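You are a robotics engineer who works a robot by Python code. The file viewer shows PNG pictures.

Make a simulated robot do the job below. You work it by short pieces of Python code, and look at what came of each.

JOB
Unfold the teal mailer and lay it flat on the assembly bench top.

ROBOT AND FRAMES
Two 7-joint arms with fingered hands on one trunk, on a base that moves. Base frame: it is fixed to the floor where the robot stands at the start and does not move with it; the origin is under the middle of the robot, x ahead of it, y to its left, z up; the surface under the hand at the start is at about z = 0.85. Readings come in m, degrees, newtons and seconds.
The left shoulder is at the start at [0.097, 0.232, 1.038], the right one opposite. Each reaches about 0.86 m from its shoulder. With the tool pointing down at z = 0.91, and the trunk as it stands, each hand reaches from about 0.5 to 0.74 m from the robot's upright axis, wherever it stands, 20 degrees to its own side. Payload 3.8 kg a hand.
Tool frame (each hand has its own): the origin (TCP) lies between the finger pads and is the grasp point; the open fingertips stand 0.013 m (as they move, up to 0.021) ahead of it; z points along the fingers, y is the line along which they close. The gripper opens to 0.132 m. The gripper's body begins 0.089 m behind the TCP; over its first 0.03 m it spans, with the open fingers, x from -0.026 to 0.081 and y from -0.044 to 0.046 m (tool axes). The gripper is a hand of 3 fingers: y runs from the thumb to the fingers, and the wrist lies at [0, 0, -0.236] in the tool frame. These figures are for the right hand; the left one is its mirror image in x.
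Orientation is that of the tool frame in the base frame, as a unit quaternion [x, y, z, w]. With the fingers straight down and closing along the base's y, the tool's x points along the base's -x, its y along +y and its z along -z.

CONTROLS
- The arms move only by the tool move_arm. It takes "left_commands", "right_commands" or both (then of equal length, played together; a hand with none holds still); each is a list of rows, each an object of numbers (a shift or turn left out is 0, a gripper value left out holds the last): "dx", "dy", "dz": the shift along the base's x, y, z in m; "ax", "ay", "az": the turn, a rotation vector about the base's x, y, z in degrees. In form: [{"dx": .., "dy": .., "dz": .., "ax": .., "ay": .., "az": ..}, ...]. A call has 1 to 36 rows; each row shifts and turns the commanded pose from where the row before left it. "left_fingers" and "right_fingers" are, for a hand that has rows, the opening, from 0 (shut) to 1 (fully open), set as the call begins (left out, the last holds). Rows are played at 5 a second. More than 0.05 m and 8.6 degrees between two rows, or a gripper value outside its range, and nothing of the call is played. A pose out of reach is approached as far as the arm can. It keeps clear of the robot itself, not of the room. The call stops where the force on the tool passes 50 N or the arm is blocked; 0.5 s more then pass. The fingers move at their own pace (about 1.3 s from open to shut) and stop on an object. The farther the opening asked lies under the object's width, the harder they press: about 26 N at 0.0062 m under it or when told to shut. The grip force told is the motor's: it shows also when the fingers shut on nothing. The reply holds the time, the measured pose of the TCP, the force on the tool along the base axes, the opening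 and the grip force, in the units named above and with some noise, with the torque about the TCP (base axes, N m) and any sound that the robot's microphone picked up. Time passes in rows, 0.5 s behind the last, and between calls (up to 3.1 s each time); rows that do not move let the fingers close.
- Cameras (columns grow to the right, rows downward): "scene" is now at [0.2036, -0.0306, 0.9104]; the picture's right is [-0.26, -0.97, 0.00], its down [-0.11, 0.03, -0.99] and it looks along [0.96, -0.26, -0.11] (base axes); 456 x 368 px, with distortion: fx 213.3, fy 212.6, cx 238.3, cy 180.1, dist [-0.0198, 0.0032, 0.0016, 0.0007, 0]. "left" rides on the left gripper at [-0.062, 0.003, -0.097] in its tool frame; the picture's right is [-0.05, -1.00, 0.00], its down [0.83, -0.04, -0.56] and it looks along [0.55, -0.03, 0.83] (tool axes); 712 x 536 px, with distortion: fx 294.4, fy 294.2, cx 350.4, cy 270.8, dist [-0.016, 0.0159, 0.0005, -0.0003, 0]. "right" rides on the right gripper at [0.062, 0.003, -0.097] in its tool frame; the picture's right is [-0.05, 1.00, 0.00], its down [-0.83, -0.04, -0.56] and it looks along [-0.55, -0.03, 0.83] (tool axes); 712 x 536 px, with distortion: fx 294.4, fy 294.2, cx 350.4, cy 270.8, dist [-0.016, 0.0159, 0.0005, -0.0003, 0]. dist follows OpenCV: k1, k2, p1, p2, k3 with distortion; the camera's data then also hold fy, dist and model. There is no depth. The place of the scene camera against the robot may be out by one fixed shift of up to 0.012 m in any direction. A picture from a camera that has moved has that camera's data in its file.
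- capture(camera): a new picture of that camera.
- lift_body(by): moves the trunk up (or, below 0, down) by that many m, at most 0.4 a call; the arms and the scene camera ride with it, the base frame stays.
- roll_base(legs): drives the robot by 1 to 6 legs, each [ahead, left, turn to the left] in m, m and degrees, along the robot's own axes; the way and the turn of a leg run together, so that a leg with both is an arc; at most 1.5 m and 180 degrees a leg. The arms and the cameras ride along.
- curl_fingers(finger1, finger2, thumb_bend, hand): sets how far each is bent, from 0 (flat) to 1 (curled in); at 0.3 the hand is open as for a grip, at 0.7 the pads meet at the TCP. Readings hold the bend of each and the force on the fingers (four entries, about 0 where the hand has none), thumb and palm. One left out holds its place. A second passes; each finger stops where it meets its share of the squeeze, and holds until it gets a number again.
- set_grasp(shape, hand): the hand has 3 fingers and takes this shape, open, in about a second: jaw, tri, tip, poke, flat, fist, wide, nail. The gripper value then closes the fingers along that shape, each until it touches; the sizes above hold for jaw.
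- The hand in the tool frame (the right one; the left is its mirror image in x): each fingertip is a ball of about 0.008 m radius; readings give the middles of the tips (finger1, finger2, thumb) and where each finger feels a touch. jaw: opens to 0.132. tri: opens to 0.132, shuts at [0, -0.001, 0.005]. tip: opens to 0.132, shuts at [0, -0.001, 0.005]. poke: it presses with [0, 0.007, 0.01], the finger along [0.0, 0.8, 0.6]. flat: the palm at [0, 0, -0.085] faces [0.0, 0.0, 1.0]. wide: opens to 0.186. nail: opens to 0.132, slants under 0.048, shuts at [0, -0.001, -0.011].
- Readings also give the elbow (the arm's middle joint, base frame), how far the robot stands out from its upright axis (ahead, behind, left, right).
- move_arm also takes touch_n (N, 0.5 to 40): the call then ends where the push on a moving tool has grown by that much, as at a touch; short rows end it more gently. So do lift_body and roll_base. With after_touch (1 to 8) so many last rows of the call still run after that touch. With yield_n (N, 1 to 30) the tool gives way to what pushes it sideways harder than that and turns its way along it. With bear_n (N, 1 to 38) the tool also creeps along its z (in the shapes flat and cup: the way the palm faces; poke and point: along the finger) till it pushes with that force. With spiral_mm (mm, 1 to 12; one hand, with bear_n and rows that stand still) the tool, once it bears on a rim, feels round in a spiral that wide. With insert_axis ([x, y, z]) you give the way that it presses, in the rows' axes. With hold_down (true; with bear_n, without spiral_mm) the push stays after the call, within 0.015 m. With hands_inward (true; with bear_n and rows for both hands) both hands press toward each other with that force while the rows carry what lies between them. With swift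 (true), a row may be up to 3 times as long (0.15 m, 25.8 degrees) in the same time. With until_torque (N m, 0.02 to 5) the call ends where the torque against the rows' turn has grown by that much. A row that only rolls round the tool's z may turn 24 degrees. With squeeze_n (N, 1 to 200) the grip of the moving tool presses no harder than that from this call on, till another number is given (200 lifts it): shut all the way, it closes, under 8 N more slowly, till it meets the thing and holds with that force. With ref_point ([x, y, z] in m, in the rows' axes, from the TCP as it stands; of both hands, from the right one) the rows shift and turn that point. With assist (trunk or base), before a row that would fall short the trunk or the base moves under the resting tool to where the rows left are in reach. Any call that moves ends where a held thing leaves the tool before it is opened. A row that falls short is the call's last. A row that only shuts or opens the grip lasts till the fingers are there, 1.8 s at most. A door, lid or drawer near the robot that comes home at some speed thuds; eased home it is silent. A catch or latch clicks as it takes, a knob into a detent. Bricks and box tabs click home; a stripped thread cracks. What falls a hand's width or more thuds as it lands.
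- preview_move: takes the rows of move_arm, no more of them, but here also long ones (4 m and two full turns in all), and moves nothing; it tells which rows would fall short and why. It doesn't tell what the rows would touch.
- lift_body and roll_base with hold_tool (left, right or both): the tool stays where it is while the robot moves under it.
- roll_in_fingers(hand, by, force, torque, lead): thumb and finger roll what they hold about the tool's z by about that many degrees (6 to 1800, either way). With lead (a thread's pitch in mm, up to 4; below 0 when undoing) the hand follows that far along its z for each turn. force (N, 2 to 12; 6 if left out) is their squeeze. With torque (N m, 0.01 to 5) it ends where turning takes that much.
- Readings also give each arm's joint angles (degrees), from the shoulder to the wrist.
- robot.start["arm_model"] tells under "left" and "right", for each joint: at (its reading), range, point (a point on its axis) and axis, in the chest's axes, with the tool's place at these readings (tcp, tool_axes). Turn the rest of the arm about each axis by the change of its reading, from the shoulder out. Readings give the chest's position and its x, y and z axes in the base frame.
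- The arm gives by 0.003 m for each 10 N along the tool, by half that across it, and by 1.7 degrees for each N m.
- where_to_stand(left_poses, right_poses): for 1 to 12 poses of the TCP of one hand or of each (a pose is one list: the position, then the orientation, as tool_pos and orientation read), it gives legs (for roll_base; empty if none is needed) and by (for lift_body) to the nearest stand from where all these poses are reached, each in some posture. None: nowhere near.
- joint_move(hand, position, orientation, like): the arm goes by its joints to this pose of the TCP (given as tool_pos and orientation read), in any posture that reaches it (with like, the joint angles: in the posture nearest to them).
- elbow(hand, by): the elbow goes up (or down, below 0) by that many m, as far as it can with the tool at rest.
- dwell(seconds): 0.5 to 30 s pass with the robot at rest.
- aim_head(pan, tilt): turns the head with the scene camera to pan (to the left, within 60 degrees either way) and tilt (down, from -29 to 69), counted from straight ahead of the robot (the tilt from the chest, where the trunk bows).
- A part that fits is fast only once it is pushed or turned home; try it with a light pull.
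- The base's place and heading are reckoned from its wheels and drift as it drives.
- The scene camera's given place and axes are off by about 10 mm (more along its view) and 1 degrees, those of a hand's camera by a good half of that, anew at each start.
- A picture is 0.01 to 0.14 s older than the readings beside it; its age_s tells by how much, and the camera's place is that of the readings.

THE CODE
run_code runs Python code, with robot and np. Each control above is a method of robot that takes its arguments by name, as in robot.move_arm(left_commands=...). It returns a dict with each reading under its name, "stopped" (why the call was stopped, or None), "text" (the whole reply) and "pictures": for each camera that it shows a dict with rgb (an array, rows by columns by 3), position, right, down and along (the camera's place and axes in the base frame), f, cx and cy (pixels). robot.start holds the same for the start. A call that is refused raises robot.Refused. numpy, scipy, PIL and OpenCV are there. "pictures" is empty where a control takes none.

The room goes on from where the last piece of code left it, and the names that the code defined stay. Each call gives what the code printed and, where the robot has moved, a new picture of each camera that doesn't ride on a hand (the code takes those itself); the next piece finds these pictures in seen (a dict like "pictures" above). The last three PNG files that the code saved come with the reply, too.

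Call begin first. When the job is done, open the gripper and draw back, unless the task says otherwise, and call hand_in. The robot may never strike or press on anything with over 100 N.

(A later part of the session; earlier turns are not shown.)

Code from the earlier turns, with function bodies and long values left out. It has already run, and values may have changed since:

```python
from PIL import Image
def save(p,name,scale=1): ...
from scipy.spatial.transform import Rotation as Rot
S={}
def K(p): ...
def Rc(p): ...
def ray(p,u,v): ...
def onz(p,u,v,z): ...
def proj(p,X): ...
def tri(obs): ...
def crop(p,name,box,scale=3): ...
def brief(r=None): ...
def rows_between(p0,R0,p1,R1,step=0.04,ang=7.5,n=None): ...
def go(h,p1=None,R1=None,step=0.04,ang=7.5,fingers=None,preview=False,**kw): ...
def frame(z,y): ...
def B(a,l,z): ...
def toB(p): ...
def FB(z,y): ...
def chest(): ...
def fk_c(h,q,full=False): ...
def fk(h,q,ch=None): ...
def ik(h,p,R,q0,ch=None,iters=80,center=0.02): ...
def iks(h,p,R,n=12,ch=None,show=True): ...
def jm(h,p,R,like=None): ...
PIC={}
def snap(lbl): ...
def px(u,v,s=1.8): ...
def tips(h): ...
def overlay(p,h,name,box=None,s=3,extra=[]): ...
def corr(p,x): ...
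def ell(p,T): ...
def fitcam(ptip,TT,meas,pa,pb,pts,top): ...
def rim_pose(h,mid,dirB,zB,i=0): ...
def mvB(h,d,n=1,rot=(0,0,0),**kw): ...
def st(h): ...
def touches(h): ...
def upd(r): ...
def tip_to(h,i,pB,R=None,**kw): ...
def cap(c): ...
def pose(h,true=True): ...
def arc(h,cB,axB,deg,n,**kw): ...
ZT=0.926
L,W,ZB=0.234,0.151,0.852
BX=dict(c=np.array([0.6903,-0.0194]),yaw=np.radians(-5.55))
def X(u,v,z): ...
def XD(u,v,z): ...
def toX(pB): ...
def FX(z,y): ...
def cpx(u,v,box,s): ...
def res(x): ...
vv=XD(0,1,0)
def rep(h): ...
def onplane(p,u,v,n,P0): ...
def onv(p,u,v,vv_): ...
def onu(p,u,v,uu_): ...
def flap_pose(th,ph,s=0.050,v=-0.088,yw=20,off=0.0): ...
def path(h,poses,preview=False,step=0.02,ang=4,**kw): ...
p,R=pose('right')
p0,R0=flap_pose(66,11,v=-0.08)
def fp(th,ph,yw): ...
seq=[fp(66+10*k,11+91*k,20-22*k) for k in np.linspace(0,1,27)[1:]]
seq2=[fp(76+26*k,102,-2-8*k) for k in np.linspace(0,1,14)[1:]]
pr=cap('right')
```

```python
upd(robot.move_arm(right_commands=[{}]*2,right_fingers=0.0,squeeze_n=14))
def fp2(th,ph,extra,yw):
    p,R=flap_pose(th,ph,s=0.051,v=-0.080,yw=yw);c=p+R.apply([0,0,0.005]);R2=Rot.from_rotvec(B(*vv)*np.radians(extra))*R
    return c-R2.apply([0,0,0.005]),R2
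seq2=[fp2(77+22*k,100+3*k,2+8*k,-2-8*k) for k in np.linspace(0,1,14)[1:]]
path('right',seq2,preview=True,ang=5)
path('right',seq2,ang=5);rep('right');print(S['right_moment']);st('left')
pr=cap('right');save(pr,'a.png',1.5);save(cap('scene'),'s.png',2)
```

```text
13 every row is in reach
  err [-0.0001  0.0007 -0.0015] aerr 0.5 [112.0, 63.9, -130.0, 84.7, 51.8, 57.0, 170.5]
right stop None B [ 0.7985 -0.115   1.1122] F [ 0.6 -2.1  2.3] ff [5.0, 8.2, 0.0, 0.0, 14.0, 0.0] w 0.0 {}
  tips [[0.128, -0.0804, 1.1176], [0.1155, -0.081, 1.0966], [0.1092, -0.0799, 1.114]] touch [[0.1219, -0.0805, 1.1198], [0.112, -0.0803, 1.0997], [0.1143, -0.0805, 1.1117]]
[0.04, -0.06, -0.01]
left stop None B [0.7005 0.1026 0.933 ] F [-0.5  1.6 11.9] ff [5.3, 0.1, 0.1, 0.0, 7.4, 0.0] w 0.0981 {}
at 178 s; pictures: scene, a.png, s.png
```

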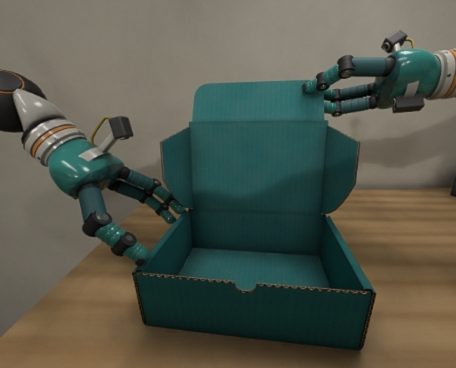

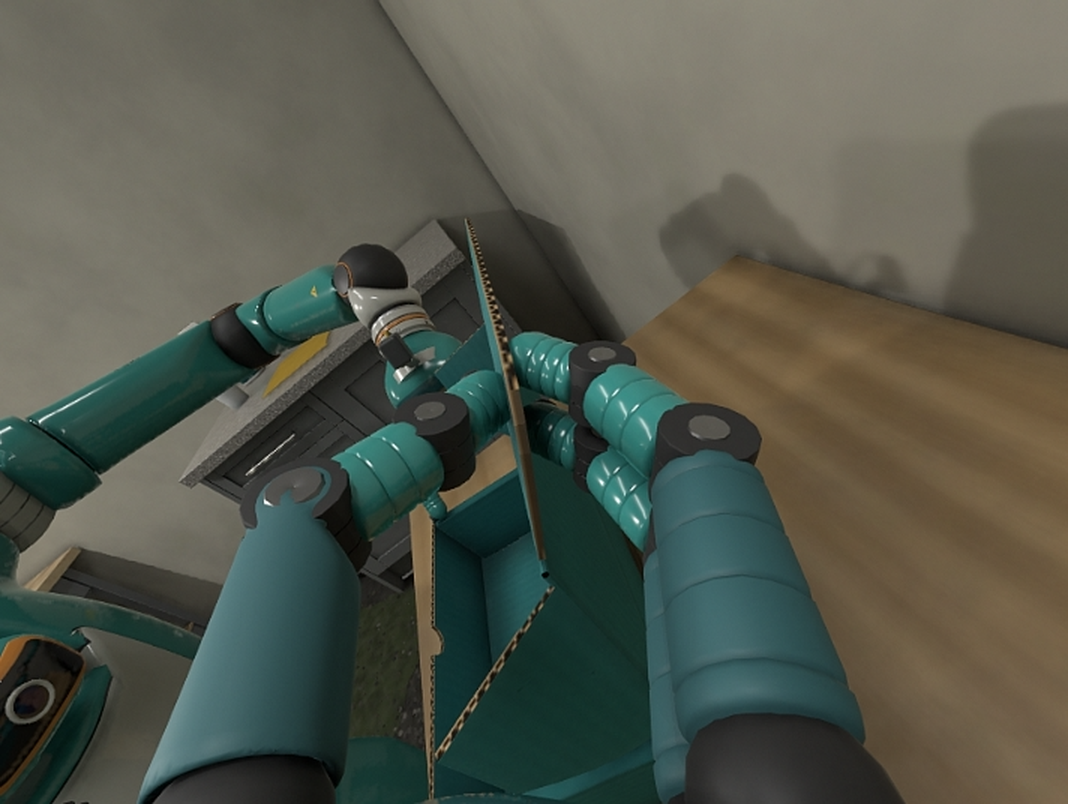

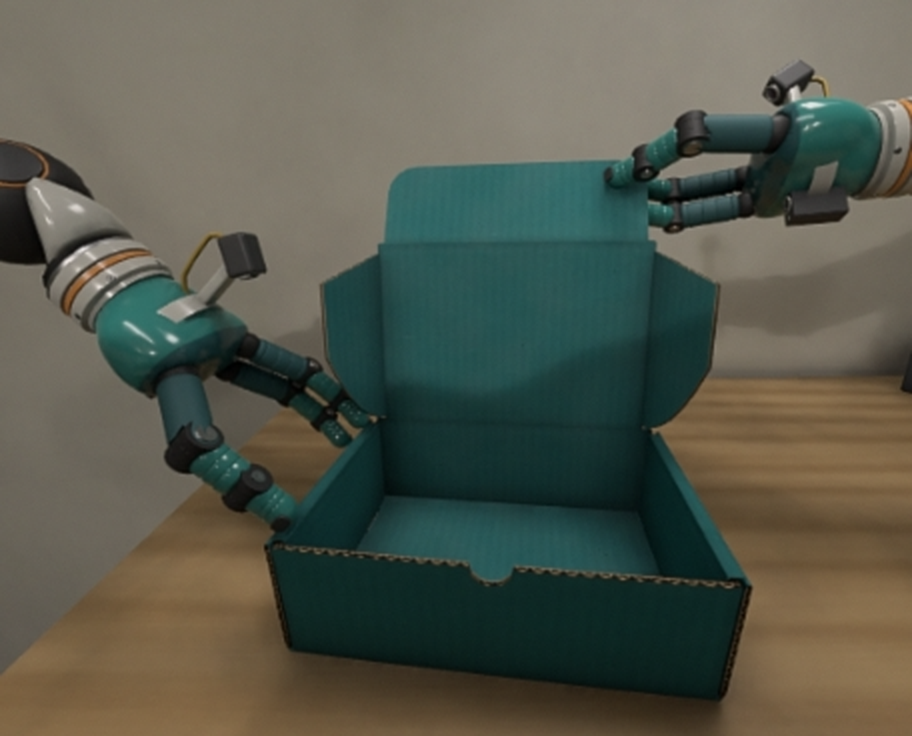

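```python
for n,uv,vq in(('side1',(524,450),-0.103),('side2',(543,556),-0.103),('corner',(546,576),-0.108)):
    print(n,onv(pr,*px(*uv,1.5),vq))
upd(robot.move_arm(right_commands=[{}]*5,right_fingers=0.45));upd(robot.dwell(seconds=1));rep('right')
pr=cap('right');save(pr,'a.png',1.5);save(cap('scene'),'s.png',2)
```

```text
side1 [ 0.1141 -0.103   1.1101]
side2 [ 0.0947 -0.103   1.0712]
corner [ 0.093  -0.108   1.0687]
  tips [[0.1551, -0.0865, 1.1029], [0.143, -0.0859, 1.0824], [0.0851, -0.0746, 1.1332]] touch []
at 182 s; pictures: scene, a.png, s.png
```

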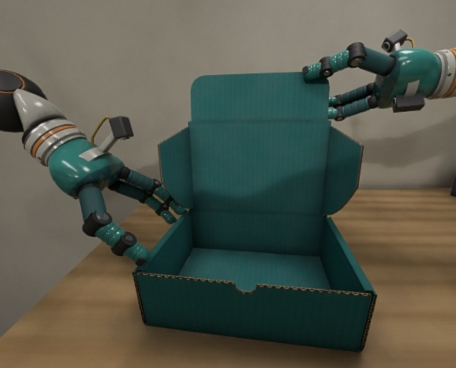

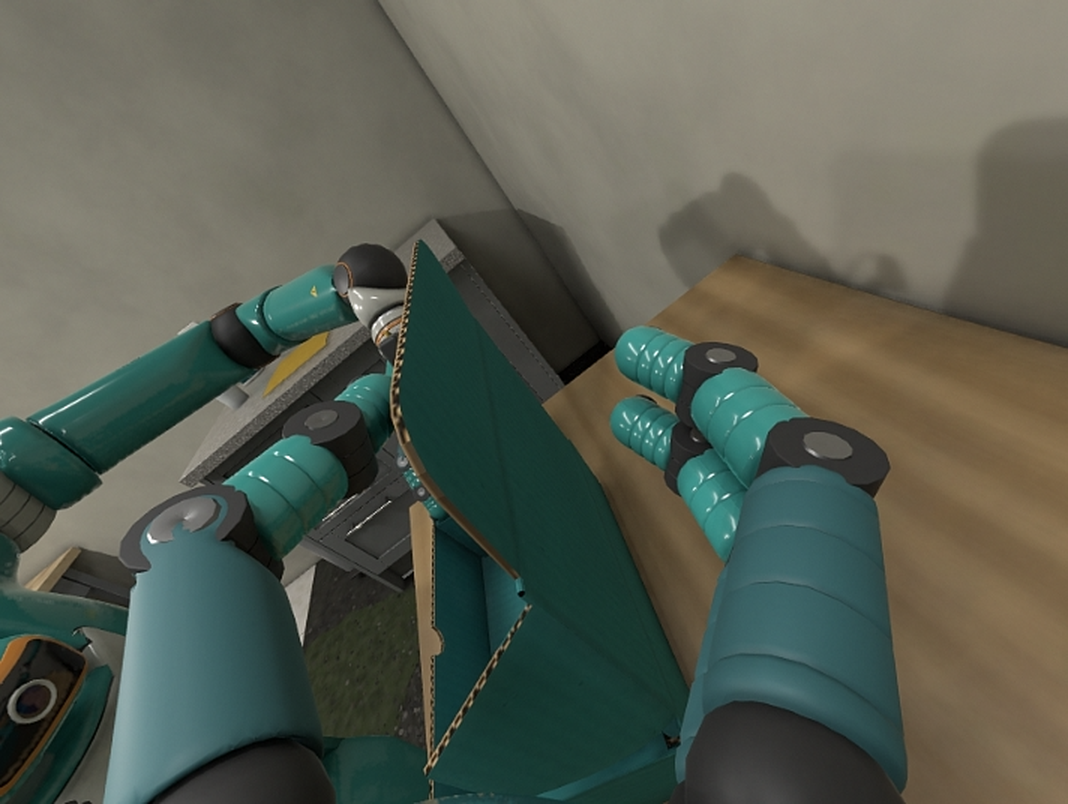

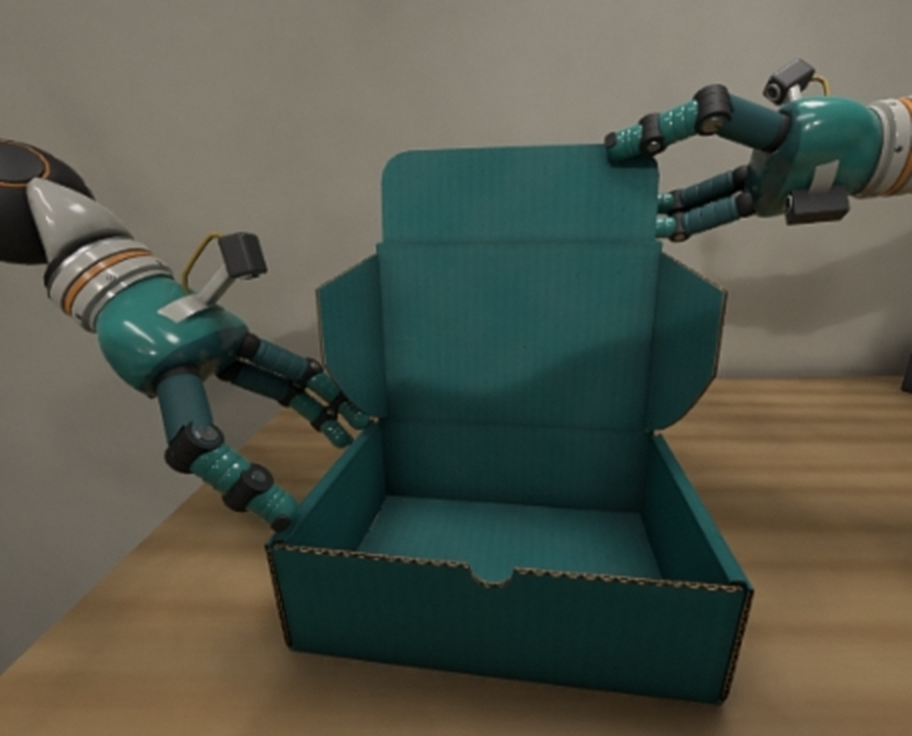

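```python
for n,uv,vq in(('side1',(431,487),-0.103),('side2',(517,577),-0.103),('corner',(521,593),-0.108)):
    print(n,onv(pr,*px(*uv,1.5),vq))
p,R=pose('right');go('right',p+B(*XD(-0.012,-0.07,0)),step=0.015)
go('right',B(*X(0.06,-0.22,1.0)),FX([0,1,0],[1,0,0]),step=0.03)
pr=cap('right');save(pr,'a.png',2)
```

```text
side1 [ 0.0907 -0.103   1.1171]
side2 [ 0.0844 -0.103   1.0691]
corner [ 0.0841 -0.108   1.0678]
right stop None pos [ 0.7064 -0.3764  1.1115] err [-0.0013 -0.0008 -0.0012] aerr 0.1 F [-0.4, -0.1, 0.4] w 0.0595 0.1
right stop None pos [ 0.6441 -0.4214  1.0024] err [ 0.0012 -0.0003  0.0024] aerr 0.2 F [0.7, 0.0, 0.2] w 0.0595 0.1
at 185 s; pictures: scene, a.png
```

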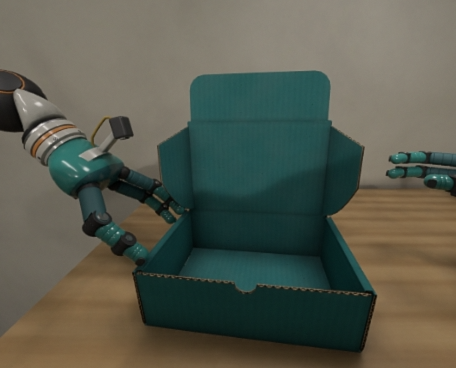

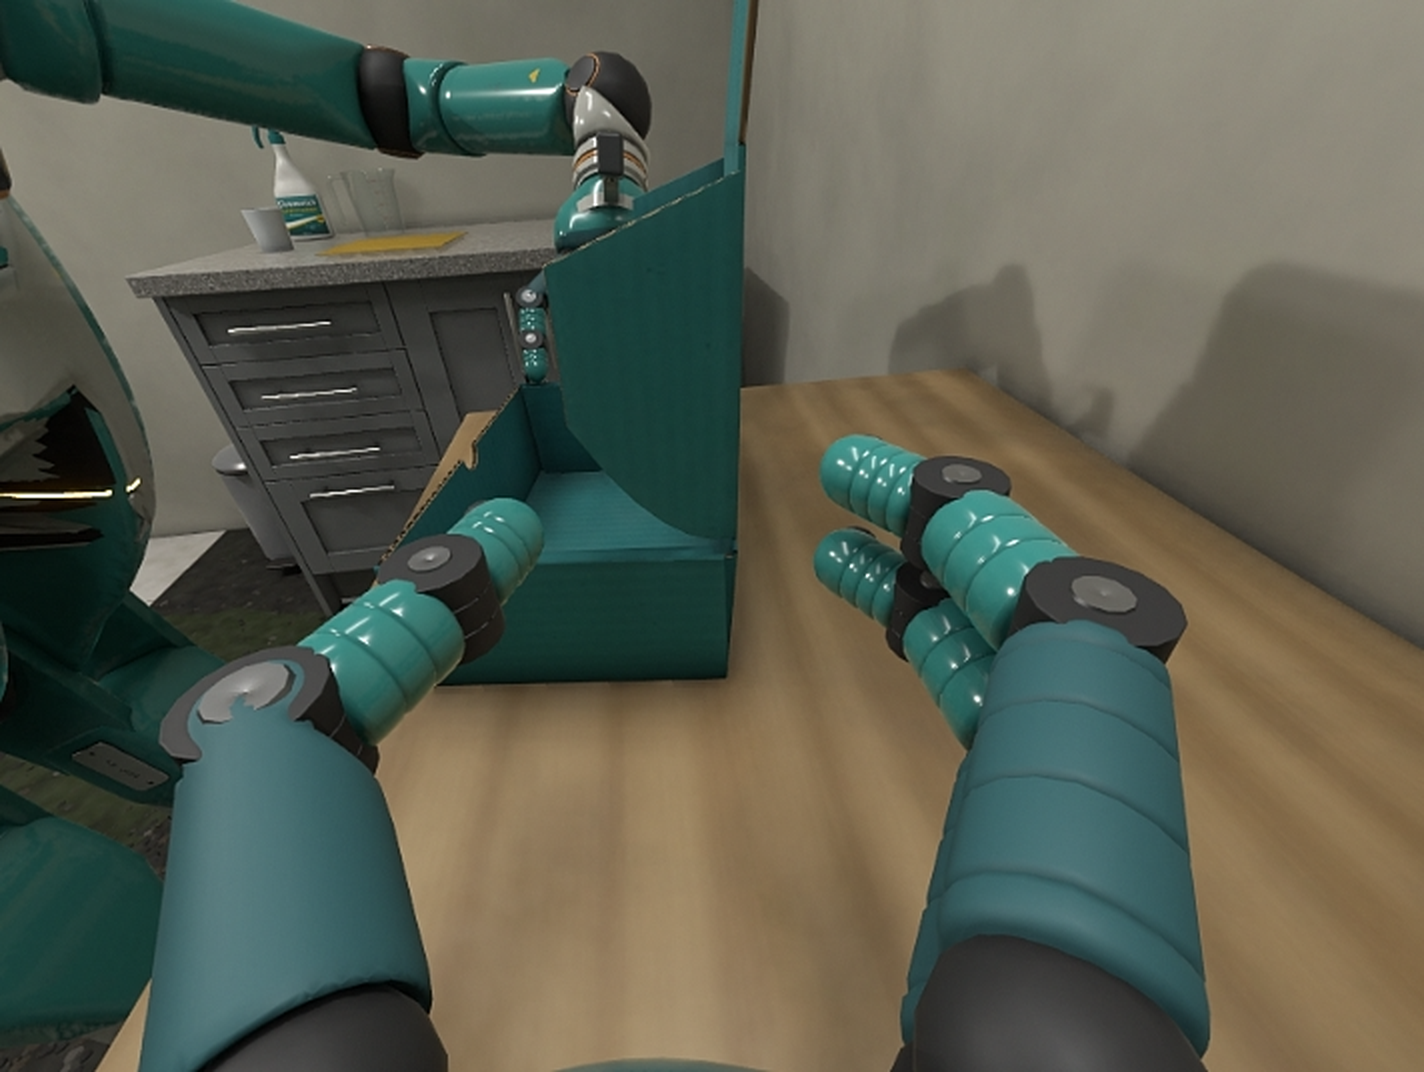

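```python
go('right',B(*X(-0.03,-0.24,1.08)),FX([0,1,-0.5],[1,0,0]),step=0.03)
Rd=FX([0,0,-1],[0,1,0])
iks('right',B(*X(-0.03,-0.2,1.1)),Rd,n=10);iks('right',B(*X(-0.03,-0.2,1.1)),FX([0,0,-1],[-1,0,0]),n=10);print(S['right_joint angles'])
```

```text
right stop None pos [ 0.55   -0.4087  1.0781] err [-0.0015  0.     -0.0019] aerr 0.4 F [-0.6, 0.1, 0.1] w 0.0595 0.0
right [113.  75. -83. 110. 113. -91. -26.] margin 24 elbow [ 0.4625 -0.455   1.3214]
right [125.  75. -99. 110. -63.  84. 151.] margin 21 elbow [ 0.4499 -0.4447  1.3555]
right [ 145.  -22.  126.  110. -111.  -91. -138.] margin 1 elbow [0.4433 0.0076 1.3227]
right [145. -22. 126. 110.  68.  90.  42.] margin 1 elbow [0.4428 0.0077 1.3231]
right [118.  75. -89. 110. -65.  88.  63.] margin 27 elbow [ 0.4575 -0.4516  1.335 ]
right [ 110.   75.  -80.  110.  112.  -92. -115.] margin 23 elbow [ 0.4653 -0.4565  1.3137]
right [144. -22. 126. 110.  69.  91. -48.] margin 1 elbow [0.444  0.0073 1.322 ]
[121.2, 98.4, -131.0, 105.0, -1.3, 58.2, 166.0]
at 186 s; pictures: scene
```

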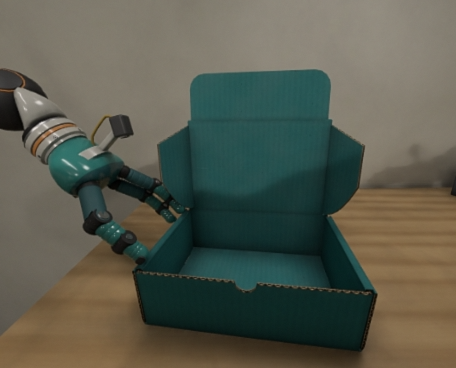

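```python
def jcheck(h,q1,n=6):
    q0=np.array(S[h+'_joint angles'])
    for k in np.linspace(0,1,n):
        P,R,pts=fk(h,q0+(np.array(q1)-q0)*k);print('  %.1f'%k,'tcp',np.round(toX(toB(P)),3),'wrist',np.round(toX(toB(pts[5])),3))
pt=B(*X(-0.03,-0.24,1.1));q,e,m=ik('right',pt,Rd,[125,75,-99,110,-63,84,151]);print(q,e,m);jcheck('right',q)
```

```text
[121.4508  80.9312 -96.1232 110.8573 -64.5321  86.7029 146.6658] 5.286049501961395e-05 25.33419848621378
  0.0 tcp [-0.032 -0.239  1.077] wrist [-0.032 -0.451  1.182]
  0.2 tcp [-0.059 -0.222  1.076] wrist [-0.017 -0.408  1.215]
  0.4 tcp [-0.074 -0.219  1.073] wrist [-0.01  -0.365  1.247]
  0.6 tcp [-0.073 -0.225  1.072] wrist [-0.01  -0.322  1.278]
  0.8 tcp [-0.058 -0.234  1.08 ] wrist [-0.017 -0.28   1.308]
  1.0 tcp [-0.03 -0.24  1.1 ] wrist [-0.03  -0.24   1.336]
at 186 s; pictures: none, as the robot has not moved
```

```python
jm('right',pt,Rd,like=q)
upd(robot.move_arm(right_commands=[{}]*4,right_fingers=1.0))
go('right',B(*X(-0.06,-0.22,1.06)),FX([0,0,-1],[1,0.0,0]),preview=True)
go('right',B(*X(-0.075,-0.17,1.04)),FX([0,0,-1],[0,1,0]))
go('right',B(*X(-0.075,-0.02,1.0)),FX([0,0,-1],[0,1,0]))
pr=cap('right');PIC['in1']=pr;save(pr,'a.png',2)
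crop(cap('scene'),'s.png',(120,190,390,360),4.5)
```

```text
right jm stop None posB [ 0.6368 -0.2552  1.1004] err [-0.0004  0.0003  0.0004] aerr 0.2 J [123.0, 81.2, -97.6, 111.2, -64.2, 86.2, 146.5]
right hand would fall short: row 7, 8, 9, 10, 11, 12, 13 (row 7: joint 3, 7 at its end (1 is at the shoulder); short by 0.005 m and 6.0 degrees; another posture of the arm reaches the last pose; with assist the robot looks for a place from which the rows are in reach)
right fingertips at the last pose, as now bent (base frame): [[0.604, -0.394, 1.055], [0.596, -0.417, 1.055], [0.459, -0.354, 1.056]]
right stop None pos [ 0.5327 -0.3297  1.04  ] err [-0.0009 -0.0022 -0.    ] aerr 0.0 F [-0.4, -0.3, -0.7] w 0.1312 0.0
right stop None pos [ 0.5861 -0.1832  0.9995] err [ 0.0006  0.0036 -0.0005] aerr 0.1 F [-0.3, 0.7, 0.6] w 0.1312 0.0
at 193 s; pictures: scene, a.png, s.png
```

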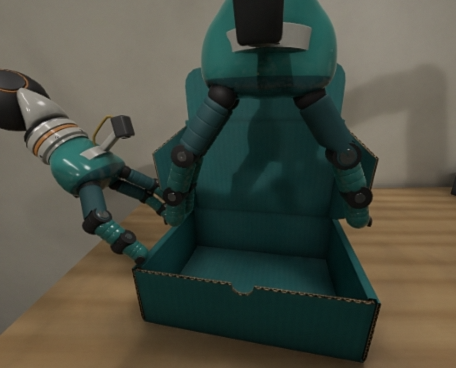

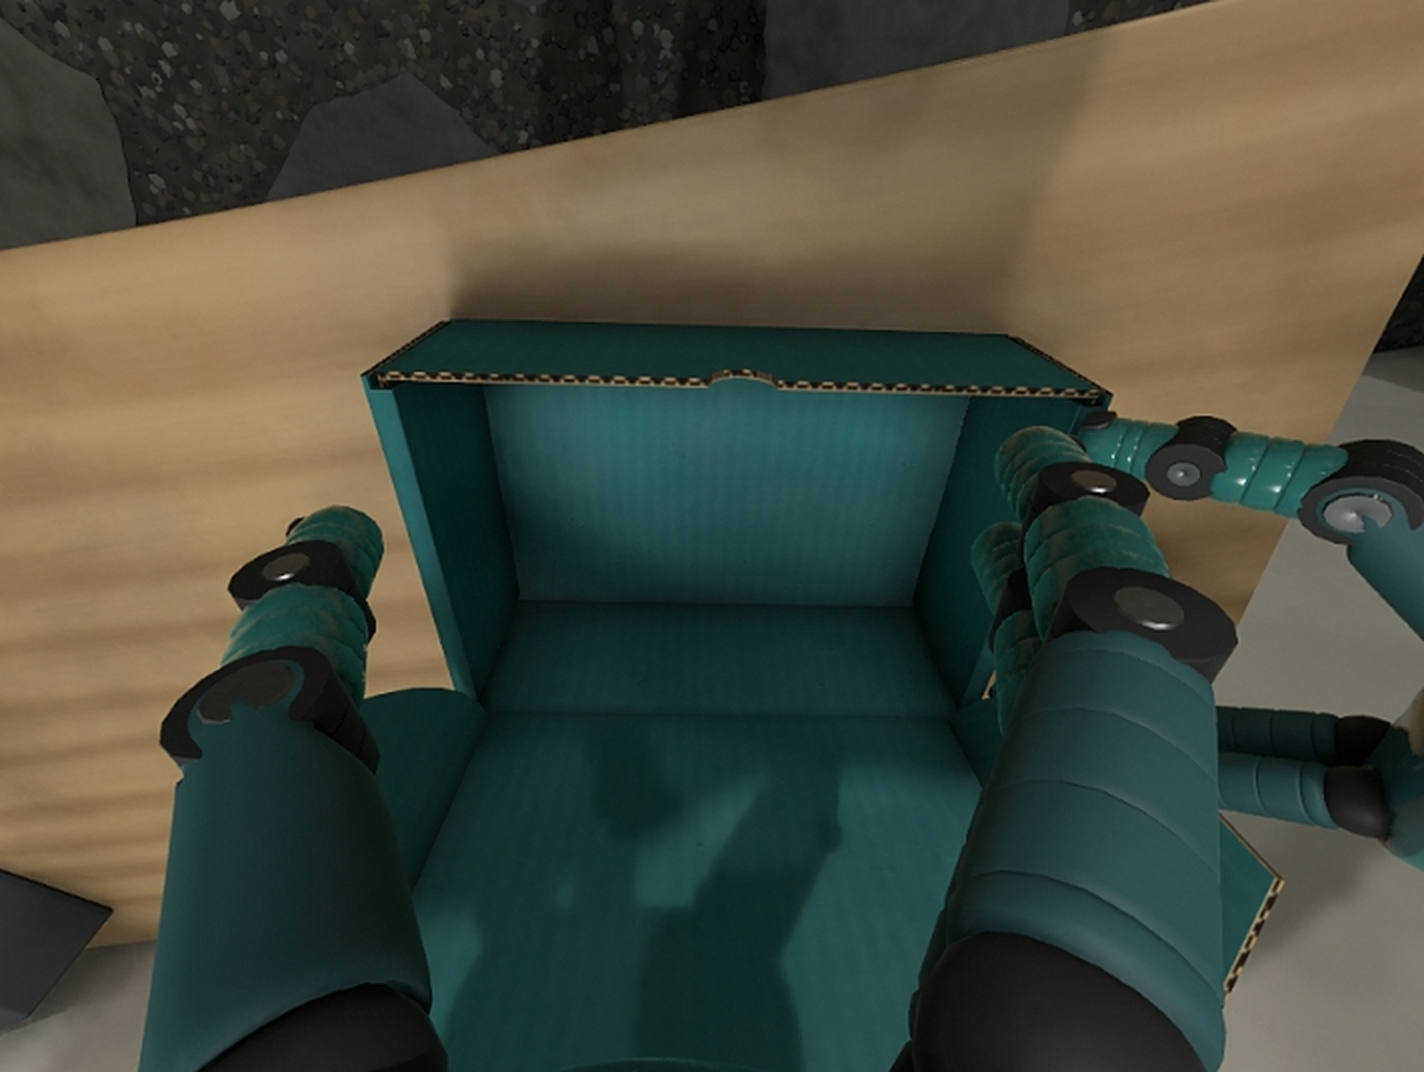

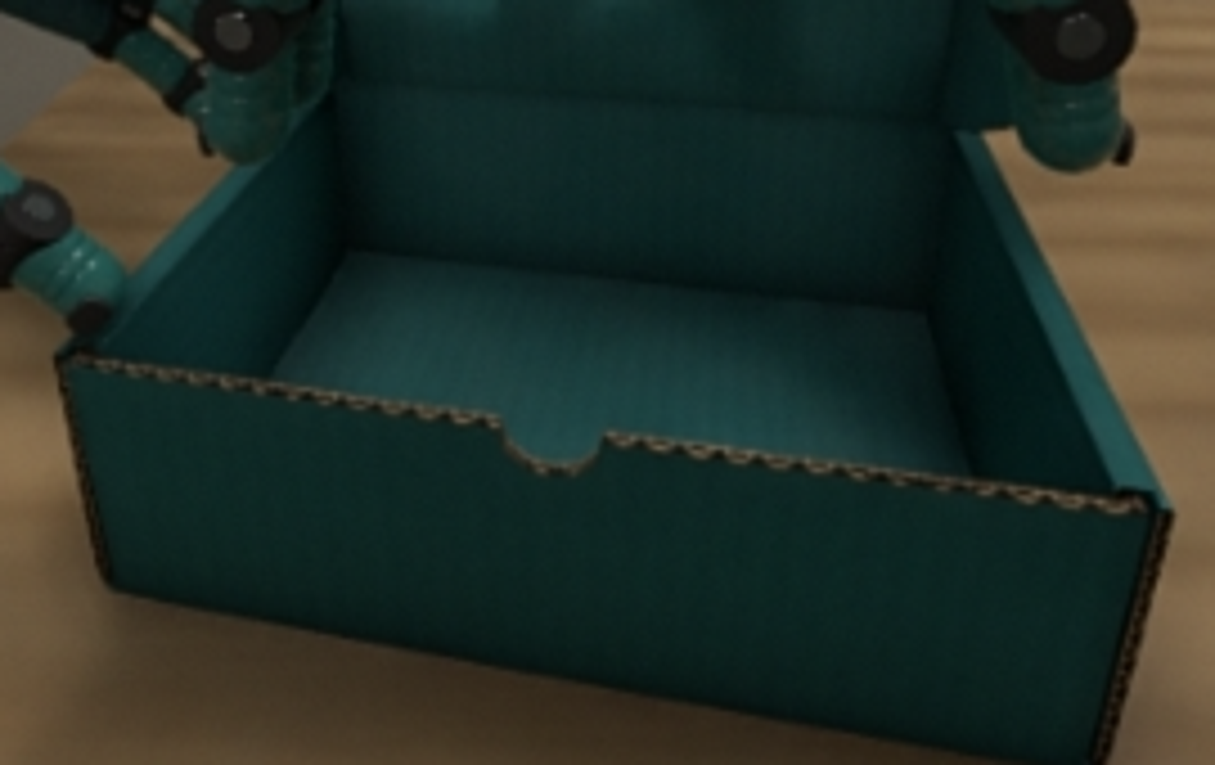

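```python
st('left');rep('left')
def enh(p,name,box,s=4,g=0.55,gain=1.0):
    a=np.array(Image.fromarray(p['rgb']).crop(box).resize((int((box[2]-box[0])*s),int((box[3]-box[1])*s)),Image.BICUBIC)).astype(float)/255
    Image.fromarray((np.clip(a*gain,0,1)**g*255).astype(np.uint8)).save(name)
enh(pr,'a.png',(170,150,330,370),5,0.6,1.6)
def setbox(FL,FR):
    d=FL[:2]-FR[:2];yaw=np.arctan2(-d[0],d[1]);c=(FL[:2]+FR[:2])/2+W/2*np.array([np.cos(yaw),np.sin(yaw)]);BX.update(c=c,yaw=yaw);print('box',c,np.degrees(yaw),'L',np.linalg.norm(d))
setbox(toB(onz(pr,*px(1112,394,2),ZT)),toB(onz(pr,*px(361,374,2),ZT)))
for uv in((520,600),(914,606),(486,388),(969,397)):print(toX(toB(onz(pr,*px(*uv,2),ZB+0.003))))
```

```text
left stop None B [0.7031 0.1028 0.9308] F [ 1.5  1.  11.6] ff [0.0, 0.0, 0.0, 0.0, 10.7, 0.1] w 0.0992 {}
  tips [[0.0575, 0.1168, 0.9337], [0.054, 0.1333, 0.916], [-0.0608, 0.116, 0.937]] touch [None, None, [-0.067, 0.1135, 0.927]]
box [ 0.6816 -0.0257] -9.518797842198772 L 0.23272272517219567
[ 0.0745 -0.1085  0.855 ]
[0.0719 0.1087 0.855 ]
[-0.0459 -0.1053  0.855 ]
[-0.0477  0.1057  0.855 ]
at 193 s; pictures: a.png
```

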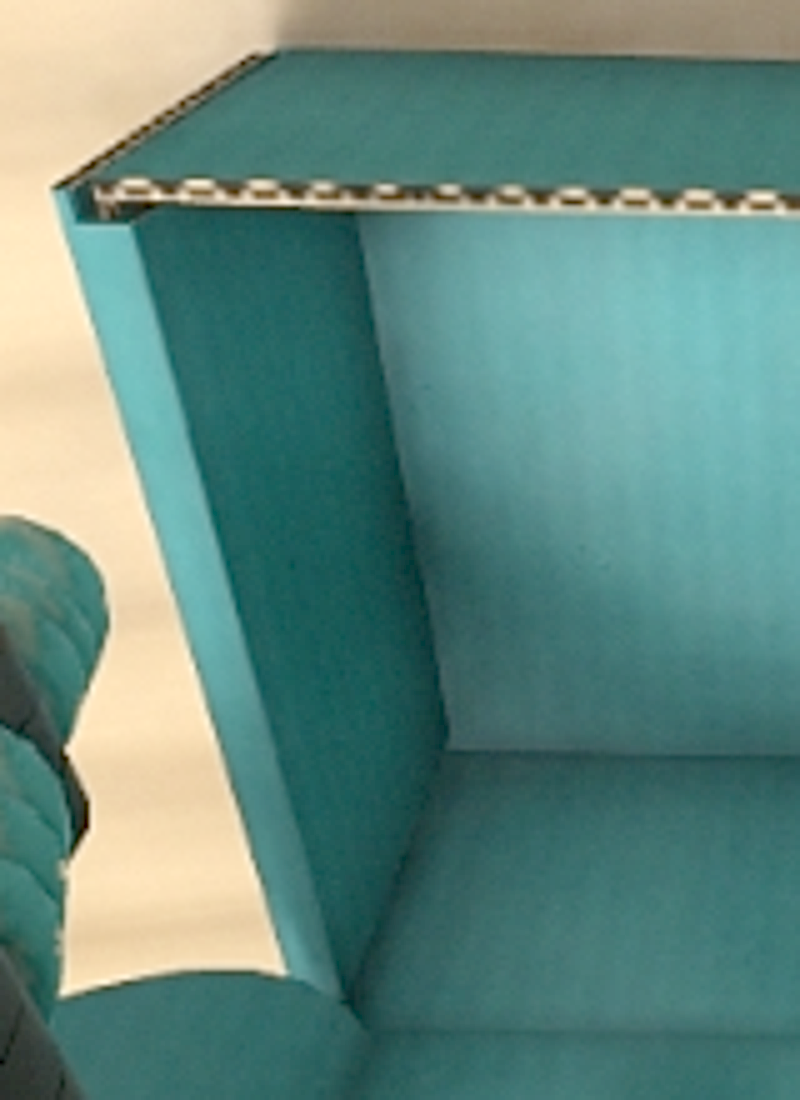

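```python
mvB('left',XD(0,0.006,0.012),n=4);mvB('left',XD(-0.02,0.06,0.05),n=4)
go('right',B(*X(-0.08,-0.10,1.06)),FX([0,0,-1],[0,1,0]));go('right',B(*X(-0.03,-0.13,1.11)),FX([0,0,-1],[0,1,0]))
go('left',B(0.66,0.27,1.12),FB([0,-0.3,-1],[1,0,0]))
pt=B(0.66,0.25,1.12);Rl=FX([0,0,-1],[0,-1,0]);iks('left',pt,Rl,n=10)
q,e,m=ik('left',pt,Rl,[125,75,-99,110,-63,84,151]);print(S['left_joint angles'],q,e,m);jcheck('left',q)
```

```text
left stop None B [0.7003 0.1109 0.9405] F [-0.6  0.4 -0.1] ff [0.0, 0.1, 0.0, 0.1, 0.0, 0.0] w 0.0993 {}
left stop None B [0.6921 0.1745 0.9945] F [ 0.3 -0.2 -0.4] ff [0.0, 0.0, 0.0, 0.0, 0.0, 0.0] w 0.0993 {}
right stop None pos [ 0.5399 -0.2572  1.0621] err [ 0.0011 -0.001   0.0021] aerr 0.3 F [0.6, 0.9, -0.4] w 0.1312 0.1
right stop None pos [ 0.5715 -0.3038  1.1093] err [-0.0006  0.0003 -0.0007] aerr 0.2 F [0.6, -0.3, 0.0] w 0.1312 0.0
left stop None pos [0.7076 0.0905 1.1189] err [ 0.0007 -0.0032 -0.0011] aerr 0.3 F [-1.0, -0.9, 0.0] w 0.0993 0.1
left [120.  77. -93. 104. -64.  89. 130.] margin 26 elbow [0.4462 0.4592 1.3461]
left [114.  77. -85. 104. 114. -93. -48.] margin 22 elbow [0.4524 0.4637 1.3295]
left [ 141.  -16.  123.  104. -114.  -91. -154.] margin 7 elbow [0.466  0.0232 1.3387]
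left [139. -17. 120. 104.  68.  94.  25.] margin 6 elbow [0.4704 0.0206 1.3266]
[84.0, 81.2, -50.4, 100.9, -64.5, 95.3, -135.1] [120.9103  76.6253 -94.8648 104.1138 -63.5376  88.8369 129.6342] 3.198274564896395e-05 26.163099346177447
  0.0 tcp [-0.068  0.287  1.12 ] wrist [-0.079  0.354  1.346]
  0.2 tcp [-0.066  0.276  1.118] wrist [-0.073  0.332  1.348]
  0.4 tcp [-0.065  0.268  1.117] wrist [-0.068  0.311  1.349]
  0.6 tcp [-0.065  0.264  1.117] wrist [-0.066  0.294  1.351]
  0.8 tcp [-0.065  0.264  1.118] wrist [-0.066  0.279  1.353]
  1.0 tcp [-0.067  0.268  1.12 ] wrist [-0.067  0.268  1.356]
at 199 s; pictures: scene
```

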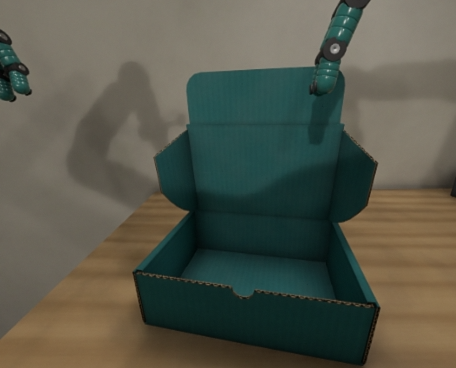

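```python
jm('left',pt,Rl,like=q)
upd(robot.move_arm(left_commands=[{}]*4,right_commands=[{}]*4,left_fingers=0.35,right_fingers=0.35))
go('left',B(*X(0.0,0.125,1.09)),Rl);go('right',B(*X(0.0,-0.125,1.09)),FX([0,0,-1],[0,1,0]))
pl=cap('left');pr=cap('right');ps=cap('scene');save(pl,'b.png',1.6);save(pr,'a.png',1.6);save(ps,'s.png',2.5)
```

```text
left jm stop None posB [0.6591 0.2494 1.1197] err [-0.001  -0.0004 -0.0003] aerr 0.3 J [117.9, 76.7, -90.5, 103.9, -64.5, 90.7, 130.2]
left stop None pos [ 0.703  -0.0864  1.0935] err [-0.0011 -0.0026  0.0035] aerr 0.5 F [0.3, 0.0, -0.1] w 0.0461 0.0
right stop None pos [ 0.6014 -0.3132  1.0907] err [-0.0001 -0.0014  0.0007] aerr 0.2 F [0.5, -0.2, -1.0] w 0.0462 0.0
at 210 s; pictures: scene, b.png, a.png, s.png
```

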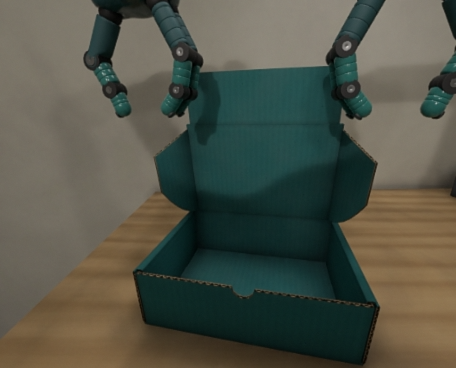

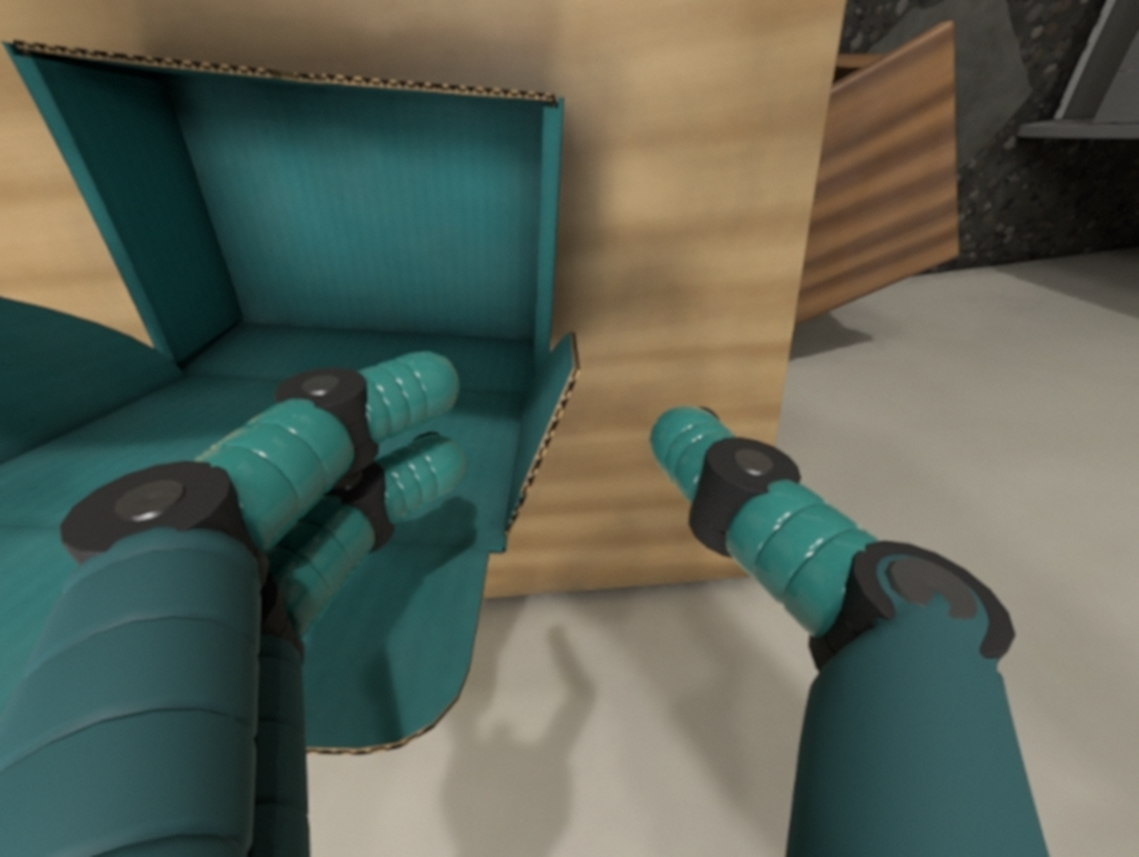

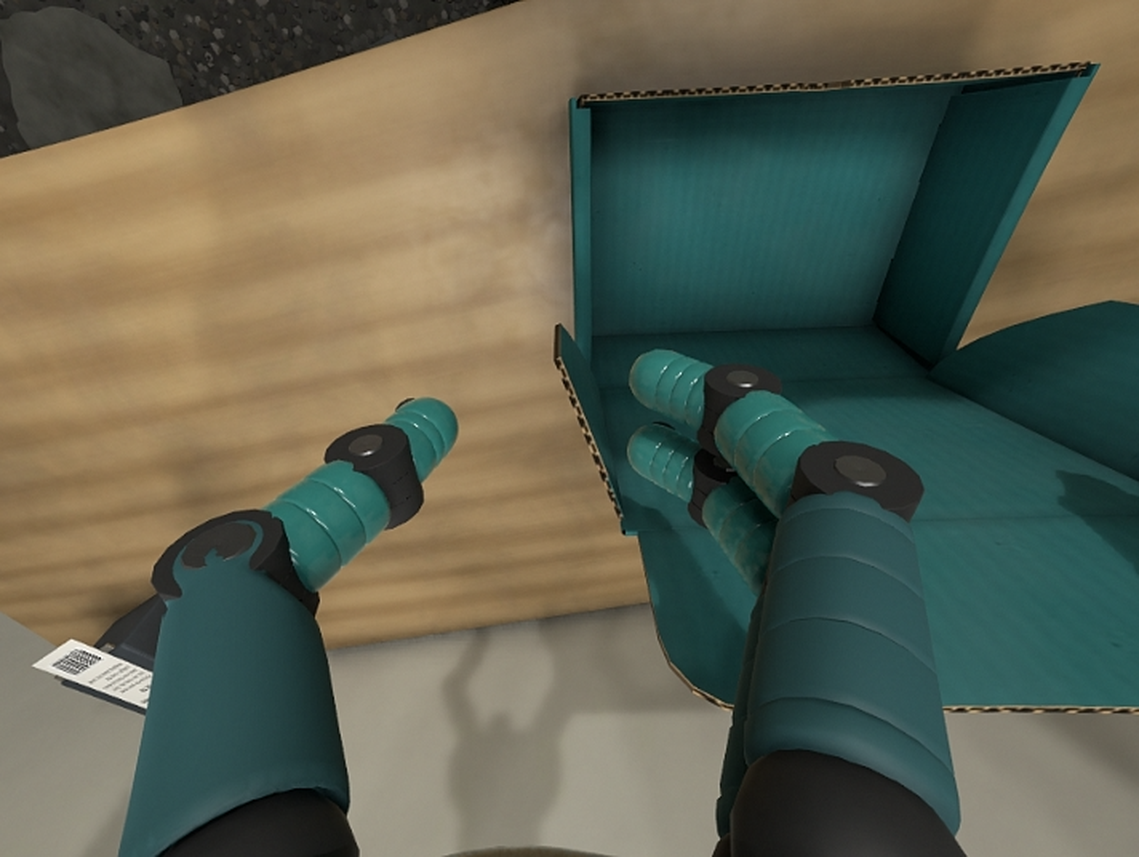

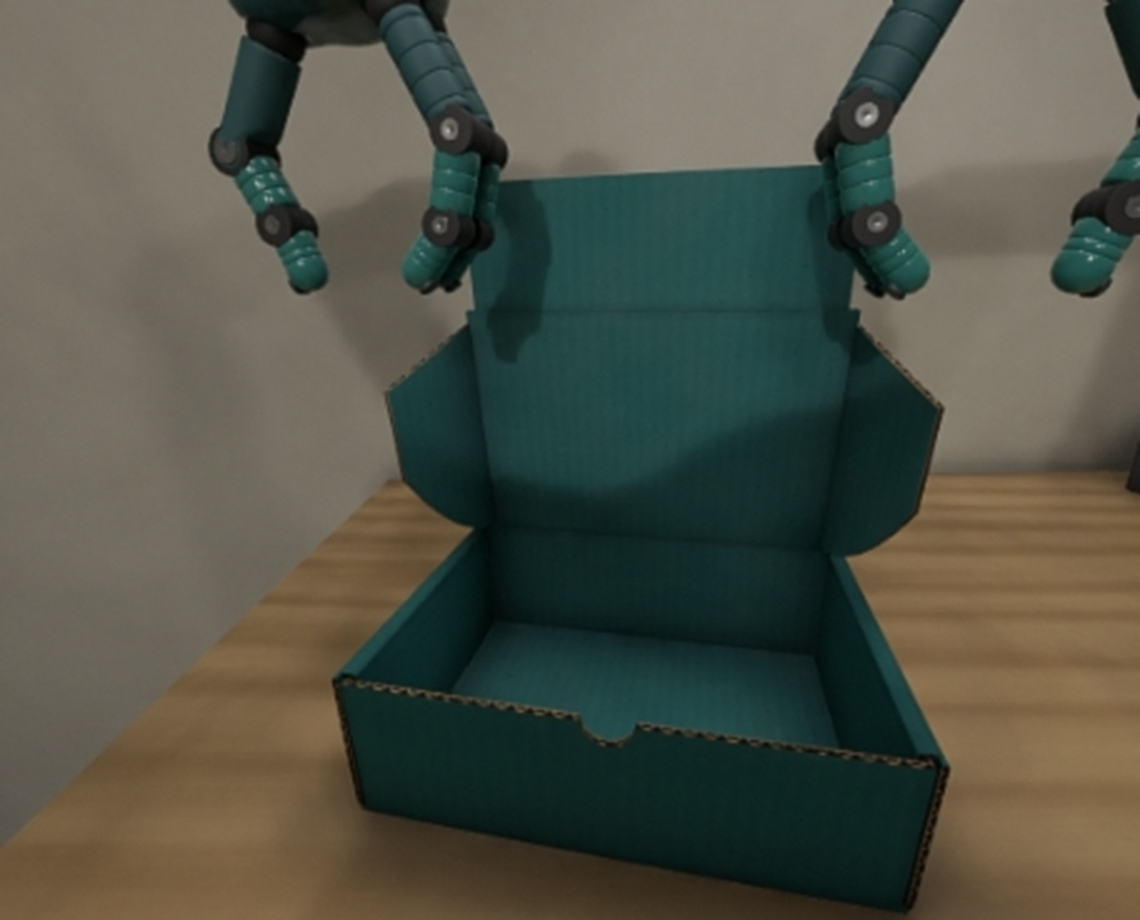

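```python
def T2(*o):
    P,e=tri([(p,*px(u,v,s)) for p,u,v,s in o]);print(np.round(toX(toB(P)),4),[np.round(x,1).tolist() for x in e]);return toX(toB(P))
print('FL');FLp=T2((pl,564,98,1.6),(pr,1101,64,1.6),(ps,333,681,2.5))
print('FR');FRp=T2((pl,4,43,1.6),(pr,569,98,1.6),(ps,950,768,2.5))
print('left dust corner');T2((pl,578,368,1.6),(ps,386,393,2.5))
print('left dust top');T2((pl,509,531,1.6),(ps,470,324,2.5))
print('left lid corner');T2((pl,505,551,1.6),(ps,468,311,2.5))
print('right dust corner');T2((pr,556,360,1.6),(ps,943,409,2.5))
print('right dust top');T2((pr,621,518,1.6),(ps,857,324,2.5))
print('right lid corner');T2((pr,623,534,1.6),(ps,859,310,2.5))
```

```text
FL
[-0.0735  0.1222  0.9223] [[-1.1, -0.1], [3.3, 1.0], [0.3, 1.5]]
FR
[-0.0762 -0.116   0.9231] [[1.3, 2.5], [1.7, -0.8], [2.0, 0.9]]
left dust corner
[0.0102 0.1322 1.0303] [[-0.5, 0.3], [-0.3, 0.1]]
left dust top
[0.0654 0.1084 1.0598] [[-2.0, 1.4], [-0.9, 0.5]]
left lid corner
[0.0668 0.1085 1.0676] [[-0.6, 0.4], [-0.2, 0.1]]
right dust corner
[ 0.008  -0.1261  1.0307] [[-0.8, -0.4], [-0.6, -0.2]]
right dust top
[ 0.0619 -0.1025  1.0615] [[-0.3, -0.1], [-0.2, -0.1]]
right lid corner
[ 0.0632 -0.1027  1.0685] [[-0.8, -0.4], [-0.4, -0.2]]
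at 210 s; pictures: none, as the robot has not moved
```

```python
BX['c']=X(0.0005,0.003,0)[:2];BX['yaw']+=np.radians(-0.75)
def both(pl_,pr_,preview=False,step=0.02,ang=5,**kw):
    cur={h:pose(h) for h in('left','right')};rows={'left':[],'right':[]}
    for a_,b_ in zip(pl_,pr_):
        tg={'left':a_,'right':b_};n=max(len(rows_between(*cur[h],*tg[h],step,ang)) for h in tg)
        for h in tg: rows[h]+=rows_between(*cur[h],*tg[h],n=n);cur[h]=(np.array(tg[h][0]),tg[h][1])
    if preview:
        print(len(rows['left']),robot.preview_move(left_commands=rows['left'][:36],right_commands=rows['right'][:36])['text']);return
    for i in range(0,len(rows['left']),36):
        r=upd(robot.move_arm(left_commands=rows['left'][i:i+36],right_commands=rows['right'][i:i+36],**kw))
        if r['stopped']:break
    for h in cur:
        pp,RR=pose(h);print('  err',np.round(toB(pp-cur[h][0]),4),'aerr %.1f'%np.degrees((RR*cur[h][1].inv()).magnitude()),S[h+'_joint angles']);st(h)
    return r
def dust_pose(sg,al,extra=0,up=0.0,r=0.040,lid=86):
    t=np.radians(lid);e=np.array([-np.cos(t),0,np.sin(t)]);n=np.array([-np.sin(t),0,-np.cos(t)]);o=np.array([0,sg,0.])
    H=np.array([0.0745,sg*0.1055,0.9245])+(0.088+up)*e
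    a=np.radians(al);d=np.cos(a)*n+np.sin(a)*o;P=H+r*d
    a=np.radians(al+extra);yin=np.sin(a)*n-np.cos(a)*o
    R=FX(-e,yin);return B(*X(*P))-R.apply([0,0,0.005]),R
both([dust_pose(1,23.5,up=0.06),dust_pose(1,23.5)],[dust_pose(-1,23.5,up=0.06),dust_pose(-1,23.5)],step=0.012,touch_n=4)
both([dust_pose(1,23.5)],[dust_pose(-1,23.5)])
upd(robot.move_arm(left_commands=[{}]*6,right_commands=[{}]*6,left_fingers=0,right_fingers=0,squeeze_n=12));st('left');st('right');rep('left');rep('right')
both([dust_pose(1,a,extra=6*k) for k,a in zip(np.linspace(0,1,20),np.linspace(23.5,108,20))][1:],[dust_pose(-1,a,extra=6*k) for k,a in zip(np.linspace(0,1,20),np.linspace(23.5,108,20))][1:],preview=True,ang=6)
```

```text
err [ 0.0021 -0.0006 -0.0028] aerr 0.2 [110.4, 47.5, -92.3, 89.0, -74.4, 76.5, 117.7]
left stop None B [0.7375 0.0905 1.0102] F [0.4 0.1 0.2] ff [0.0, 0.0, 0.1, 0.1, 0.1, 0.0] w 0.0461 {}
  err [ 0.0008 -0.0016 -0.0026] aerr 0.2 [123.9, 57.4, -111.9, 104.2, -67.4, 64.9, 137.5]
right stop None B [ 0.6927 -0.1486  1.0117] F [-0.2  0.6 -0.9] ff [0.0, 0.1, 0.0, 0.0, 0.1, 0.0] w 0.0462 {}
  err [-0.0017  0.0025 -0.    ] aerr 0.1 [110.6, 48.1, -92.2, 89.7, -74.3, 76.6, 117.9]
left stop None B [0.7347 0.093  1.0133] F [ 0.3 -0.2 -0.3] ff [0.0, 0.0, 0.1, 0.0, 0.0, 0.1] w 0.0461 {}
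  err [-0.0016  0.0005  0.0005] aerr 0.2 [124.1, 57.4, -111.7, 104.3, -67.2, 65.1, 137.7]
right stop None B [ 0.6913 -0.1467  1.0132] F [ 0.5 -0.6 -0.6] ff [0.0, 0.0, 0.0, 0.0, 0.0, 0.0] w 0.0462 {}
left stop None B [0.7348 0.0931 1.0132] F [-0.2  0.4  0.8] ff [6.7, 4.2, 0.0, 0.0, 11.7, 0.1] w 0.0 {}
right stop None B [ 0.6914 -0.145   1.0162] F [-0.4 -0.8  0.6] ff [5.6, 4.7, 0.0, 0.0, 11.1, 0.0] w 0.0 {}
  tips [[0.016, 0.1214, 1.0087], [0.0373, 0.1116, 1.0108], [0.0322, 0.1302, 1.0115]] touch [[0.0195, 0.1263, 1.0085], [0.0408, 0.1167, 1.0117], [0.0306, 0.1247, 1.0105]]
  tips [[0.0155, -0.1178, 1.0087], [0.0378, -0.1094, 1.0101], [0.0337, -0.1276, 1.0105]] touch [[0.0183, -0.124, 1.0087], [0.0395, -0.1157, 1.0114], [0.0306, -0.122, 1.0105]]
19 every row is in reach
left fingertips at the last pose, as now bent (base frame): [[0.793, -0.086, 1.012], [0.775, -0.102, 1.012], [0.794, -0.105, 1.014]]
right fingertips at the last pose, as now bent (base frame): [[0.66, -0.371, 1.014], [0.661, -0.347, 1.013], [0.676, -0.359, 1.016]]
at 219 s; pictures: scene
```

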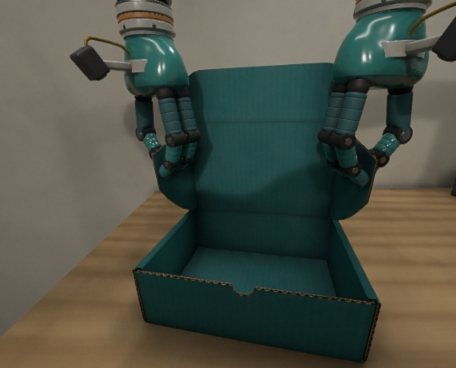

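```python
ks=list(zip(np.linspace(0,1,20),np.linspace(23.5,108,20)))[1:]
both([dust_pose(1,a,extra=6*k) for k,a in ks[:10]],[dust_pose(-1,a,extra=6*k) for k,a in ks[:10]],ang=6)
both([dust_pose(1,a,extra=6*k) for k,a in ks[10:]],[dust_pose(-1,a,extra=6*k) for k,a in ks[10:]],ang=6)
upd(robot.dwell(seconds=2));rep('left');rep('right')
pl=cap('left');pr=cap('right');ps=cap('scene');save(pl,'b.png',1.3);save(pr,'a.png',1.3);save(ps,'s.png',2)
```

```text
err [ 0.002   0.0012 -0.0002] aerr 0.2 [106.8, 47.2, -88.1, 83.0, -76.6, 80.3, 65.2]
left stop None B [0.7621 0.1082 1.0155] F [1.2 2.6 0.9] ff [9.0, 2.8, 0.0, 0.1, 13.1, 0.0] w 0.0 {}
  err [-0.0012  0.0004  0.0031] aerr 0.2 [119.0, 60.3, -106.7, 100.6, -69.5, 69.6, 85.6]
right stop None B [ 0.7108 -0.1733  1.0176] F [-0.1 -3.2 -1.3] ff [8.5, 2.2, 0.0, 0.0, 12.5, 0.1] w 0.0 {}
  err [-0.0019 -0.0012  0.0036] aerr 0.5 [105.1, 43.6, -84.6, 75.2, -78.6, 83.2, 18.4]
left stop None B [0.7847 0.1038 1.02  ] F [0.7 3.2 6.4] ff [8.7, 4.5, 0.0, 0.0, 12.9, 0.0] w 0.0 {}
  err [ 0.0015 -0.0017  0.0012] aerr 0.4 [113.9, 58.7, -100.9, 93.3, -71.7, 73.8, 38.8]
right stop None B [ 0.7395 -0.1786  1.0187] F [-0.9 -7.3  5.7] ff [7.1, 4.9, 0.0, 0.0, 11.4, 0.1] w 0.0004 {}
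  tips [[0.0777, 0.1557, 1.0172], [0.0666, 0.1351, 1.0155], [0.0855, 0.1396, 1.019]] touch [[0.0815, 0.1528, 1.0176], [0.0715, 0.133, 1.0173], [0.0802, 0.1415, 1.0165]]
  tips [[0.0804, -0.1591, 1.0161], [0.0705, -0.1375, 1.0141], [0.0886, -0.1423, 1.0179]] touch [[0.0847, -0.1569, 1.0177], [0.077, -0.1359, 1.0152], [0.0835, -0.1449, 1.0162]]
at 226 s; pictures: scene, b.png, a.png, s.png
```

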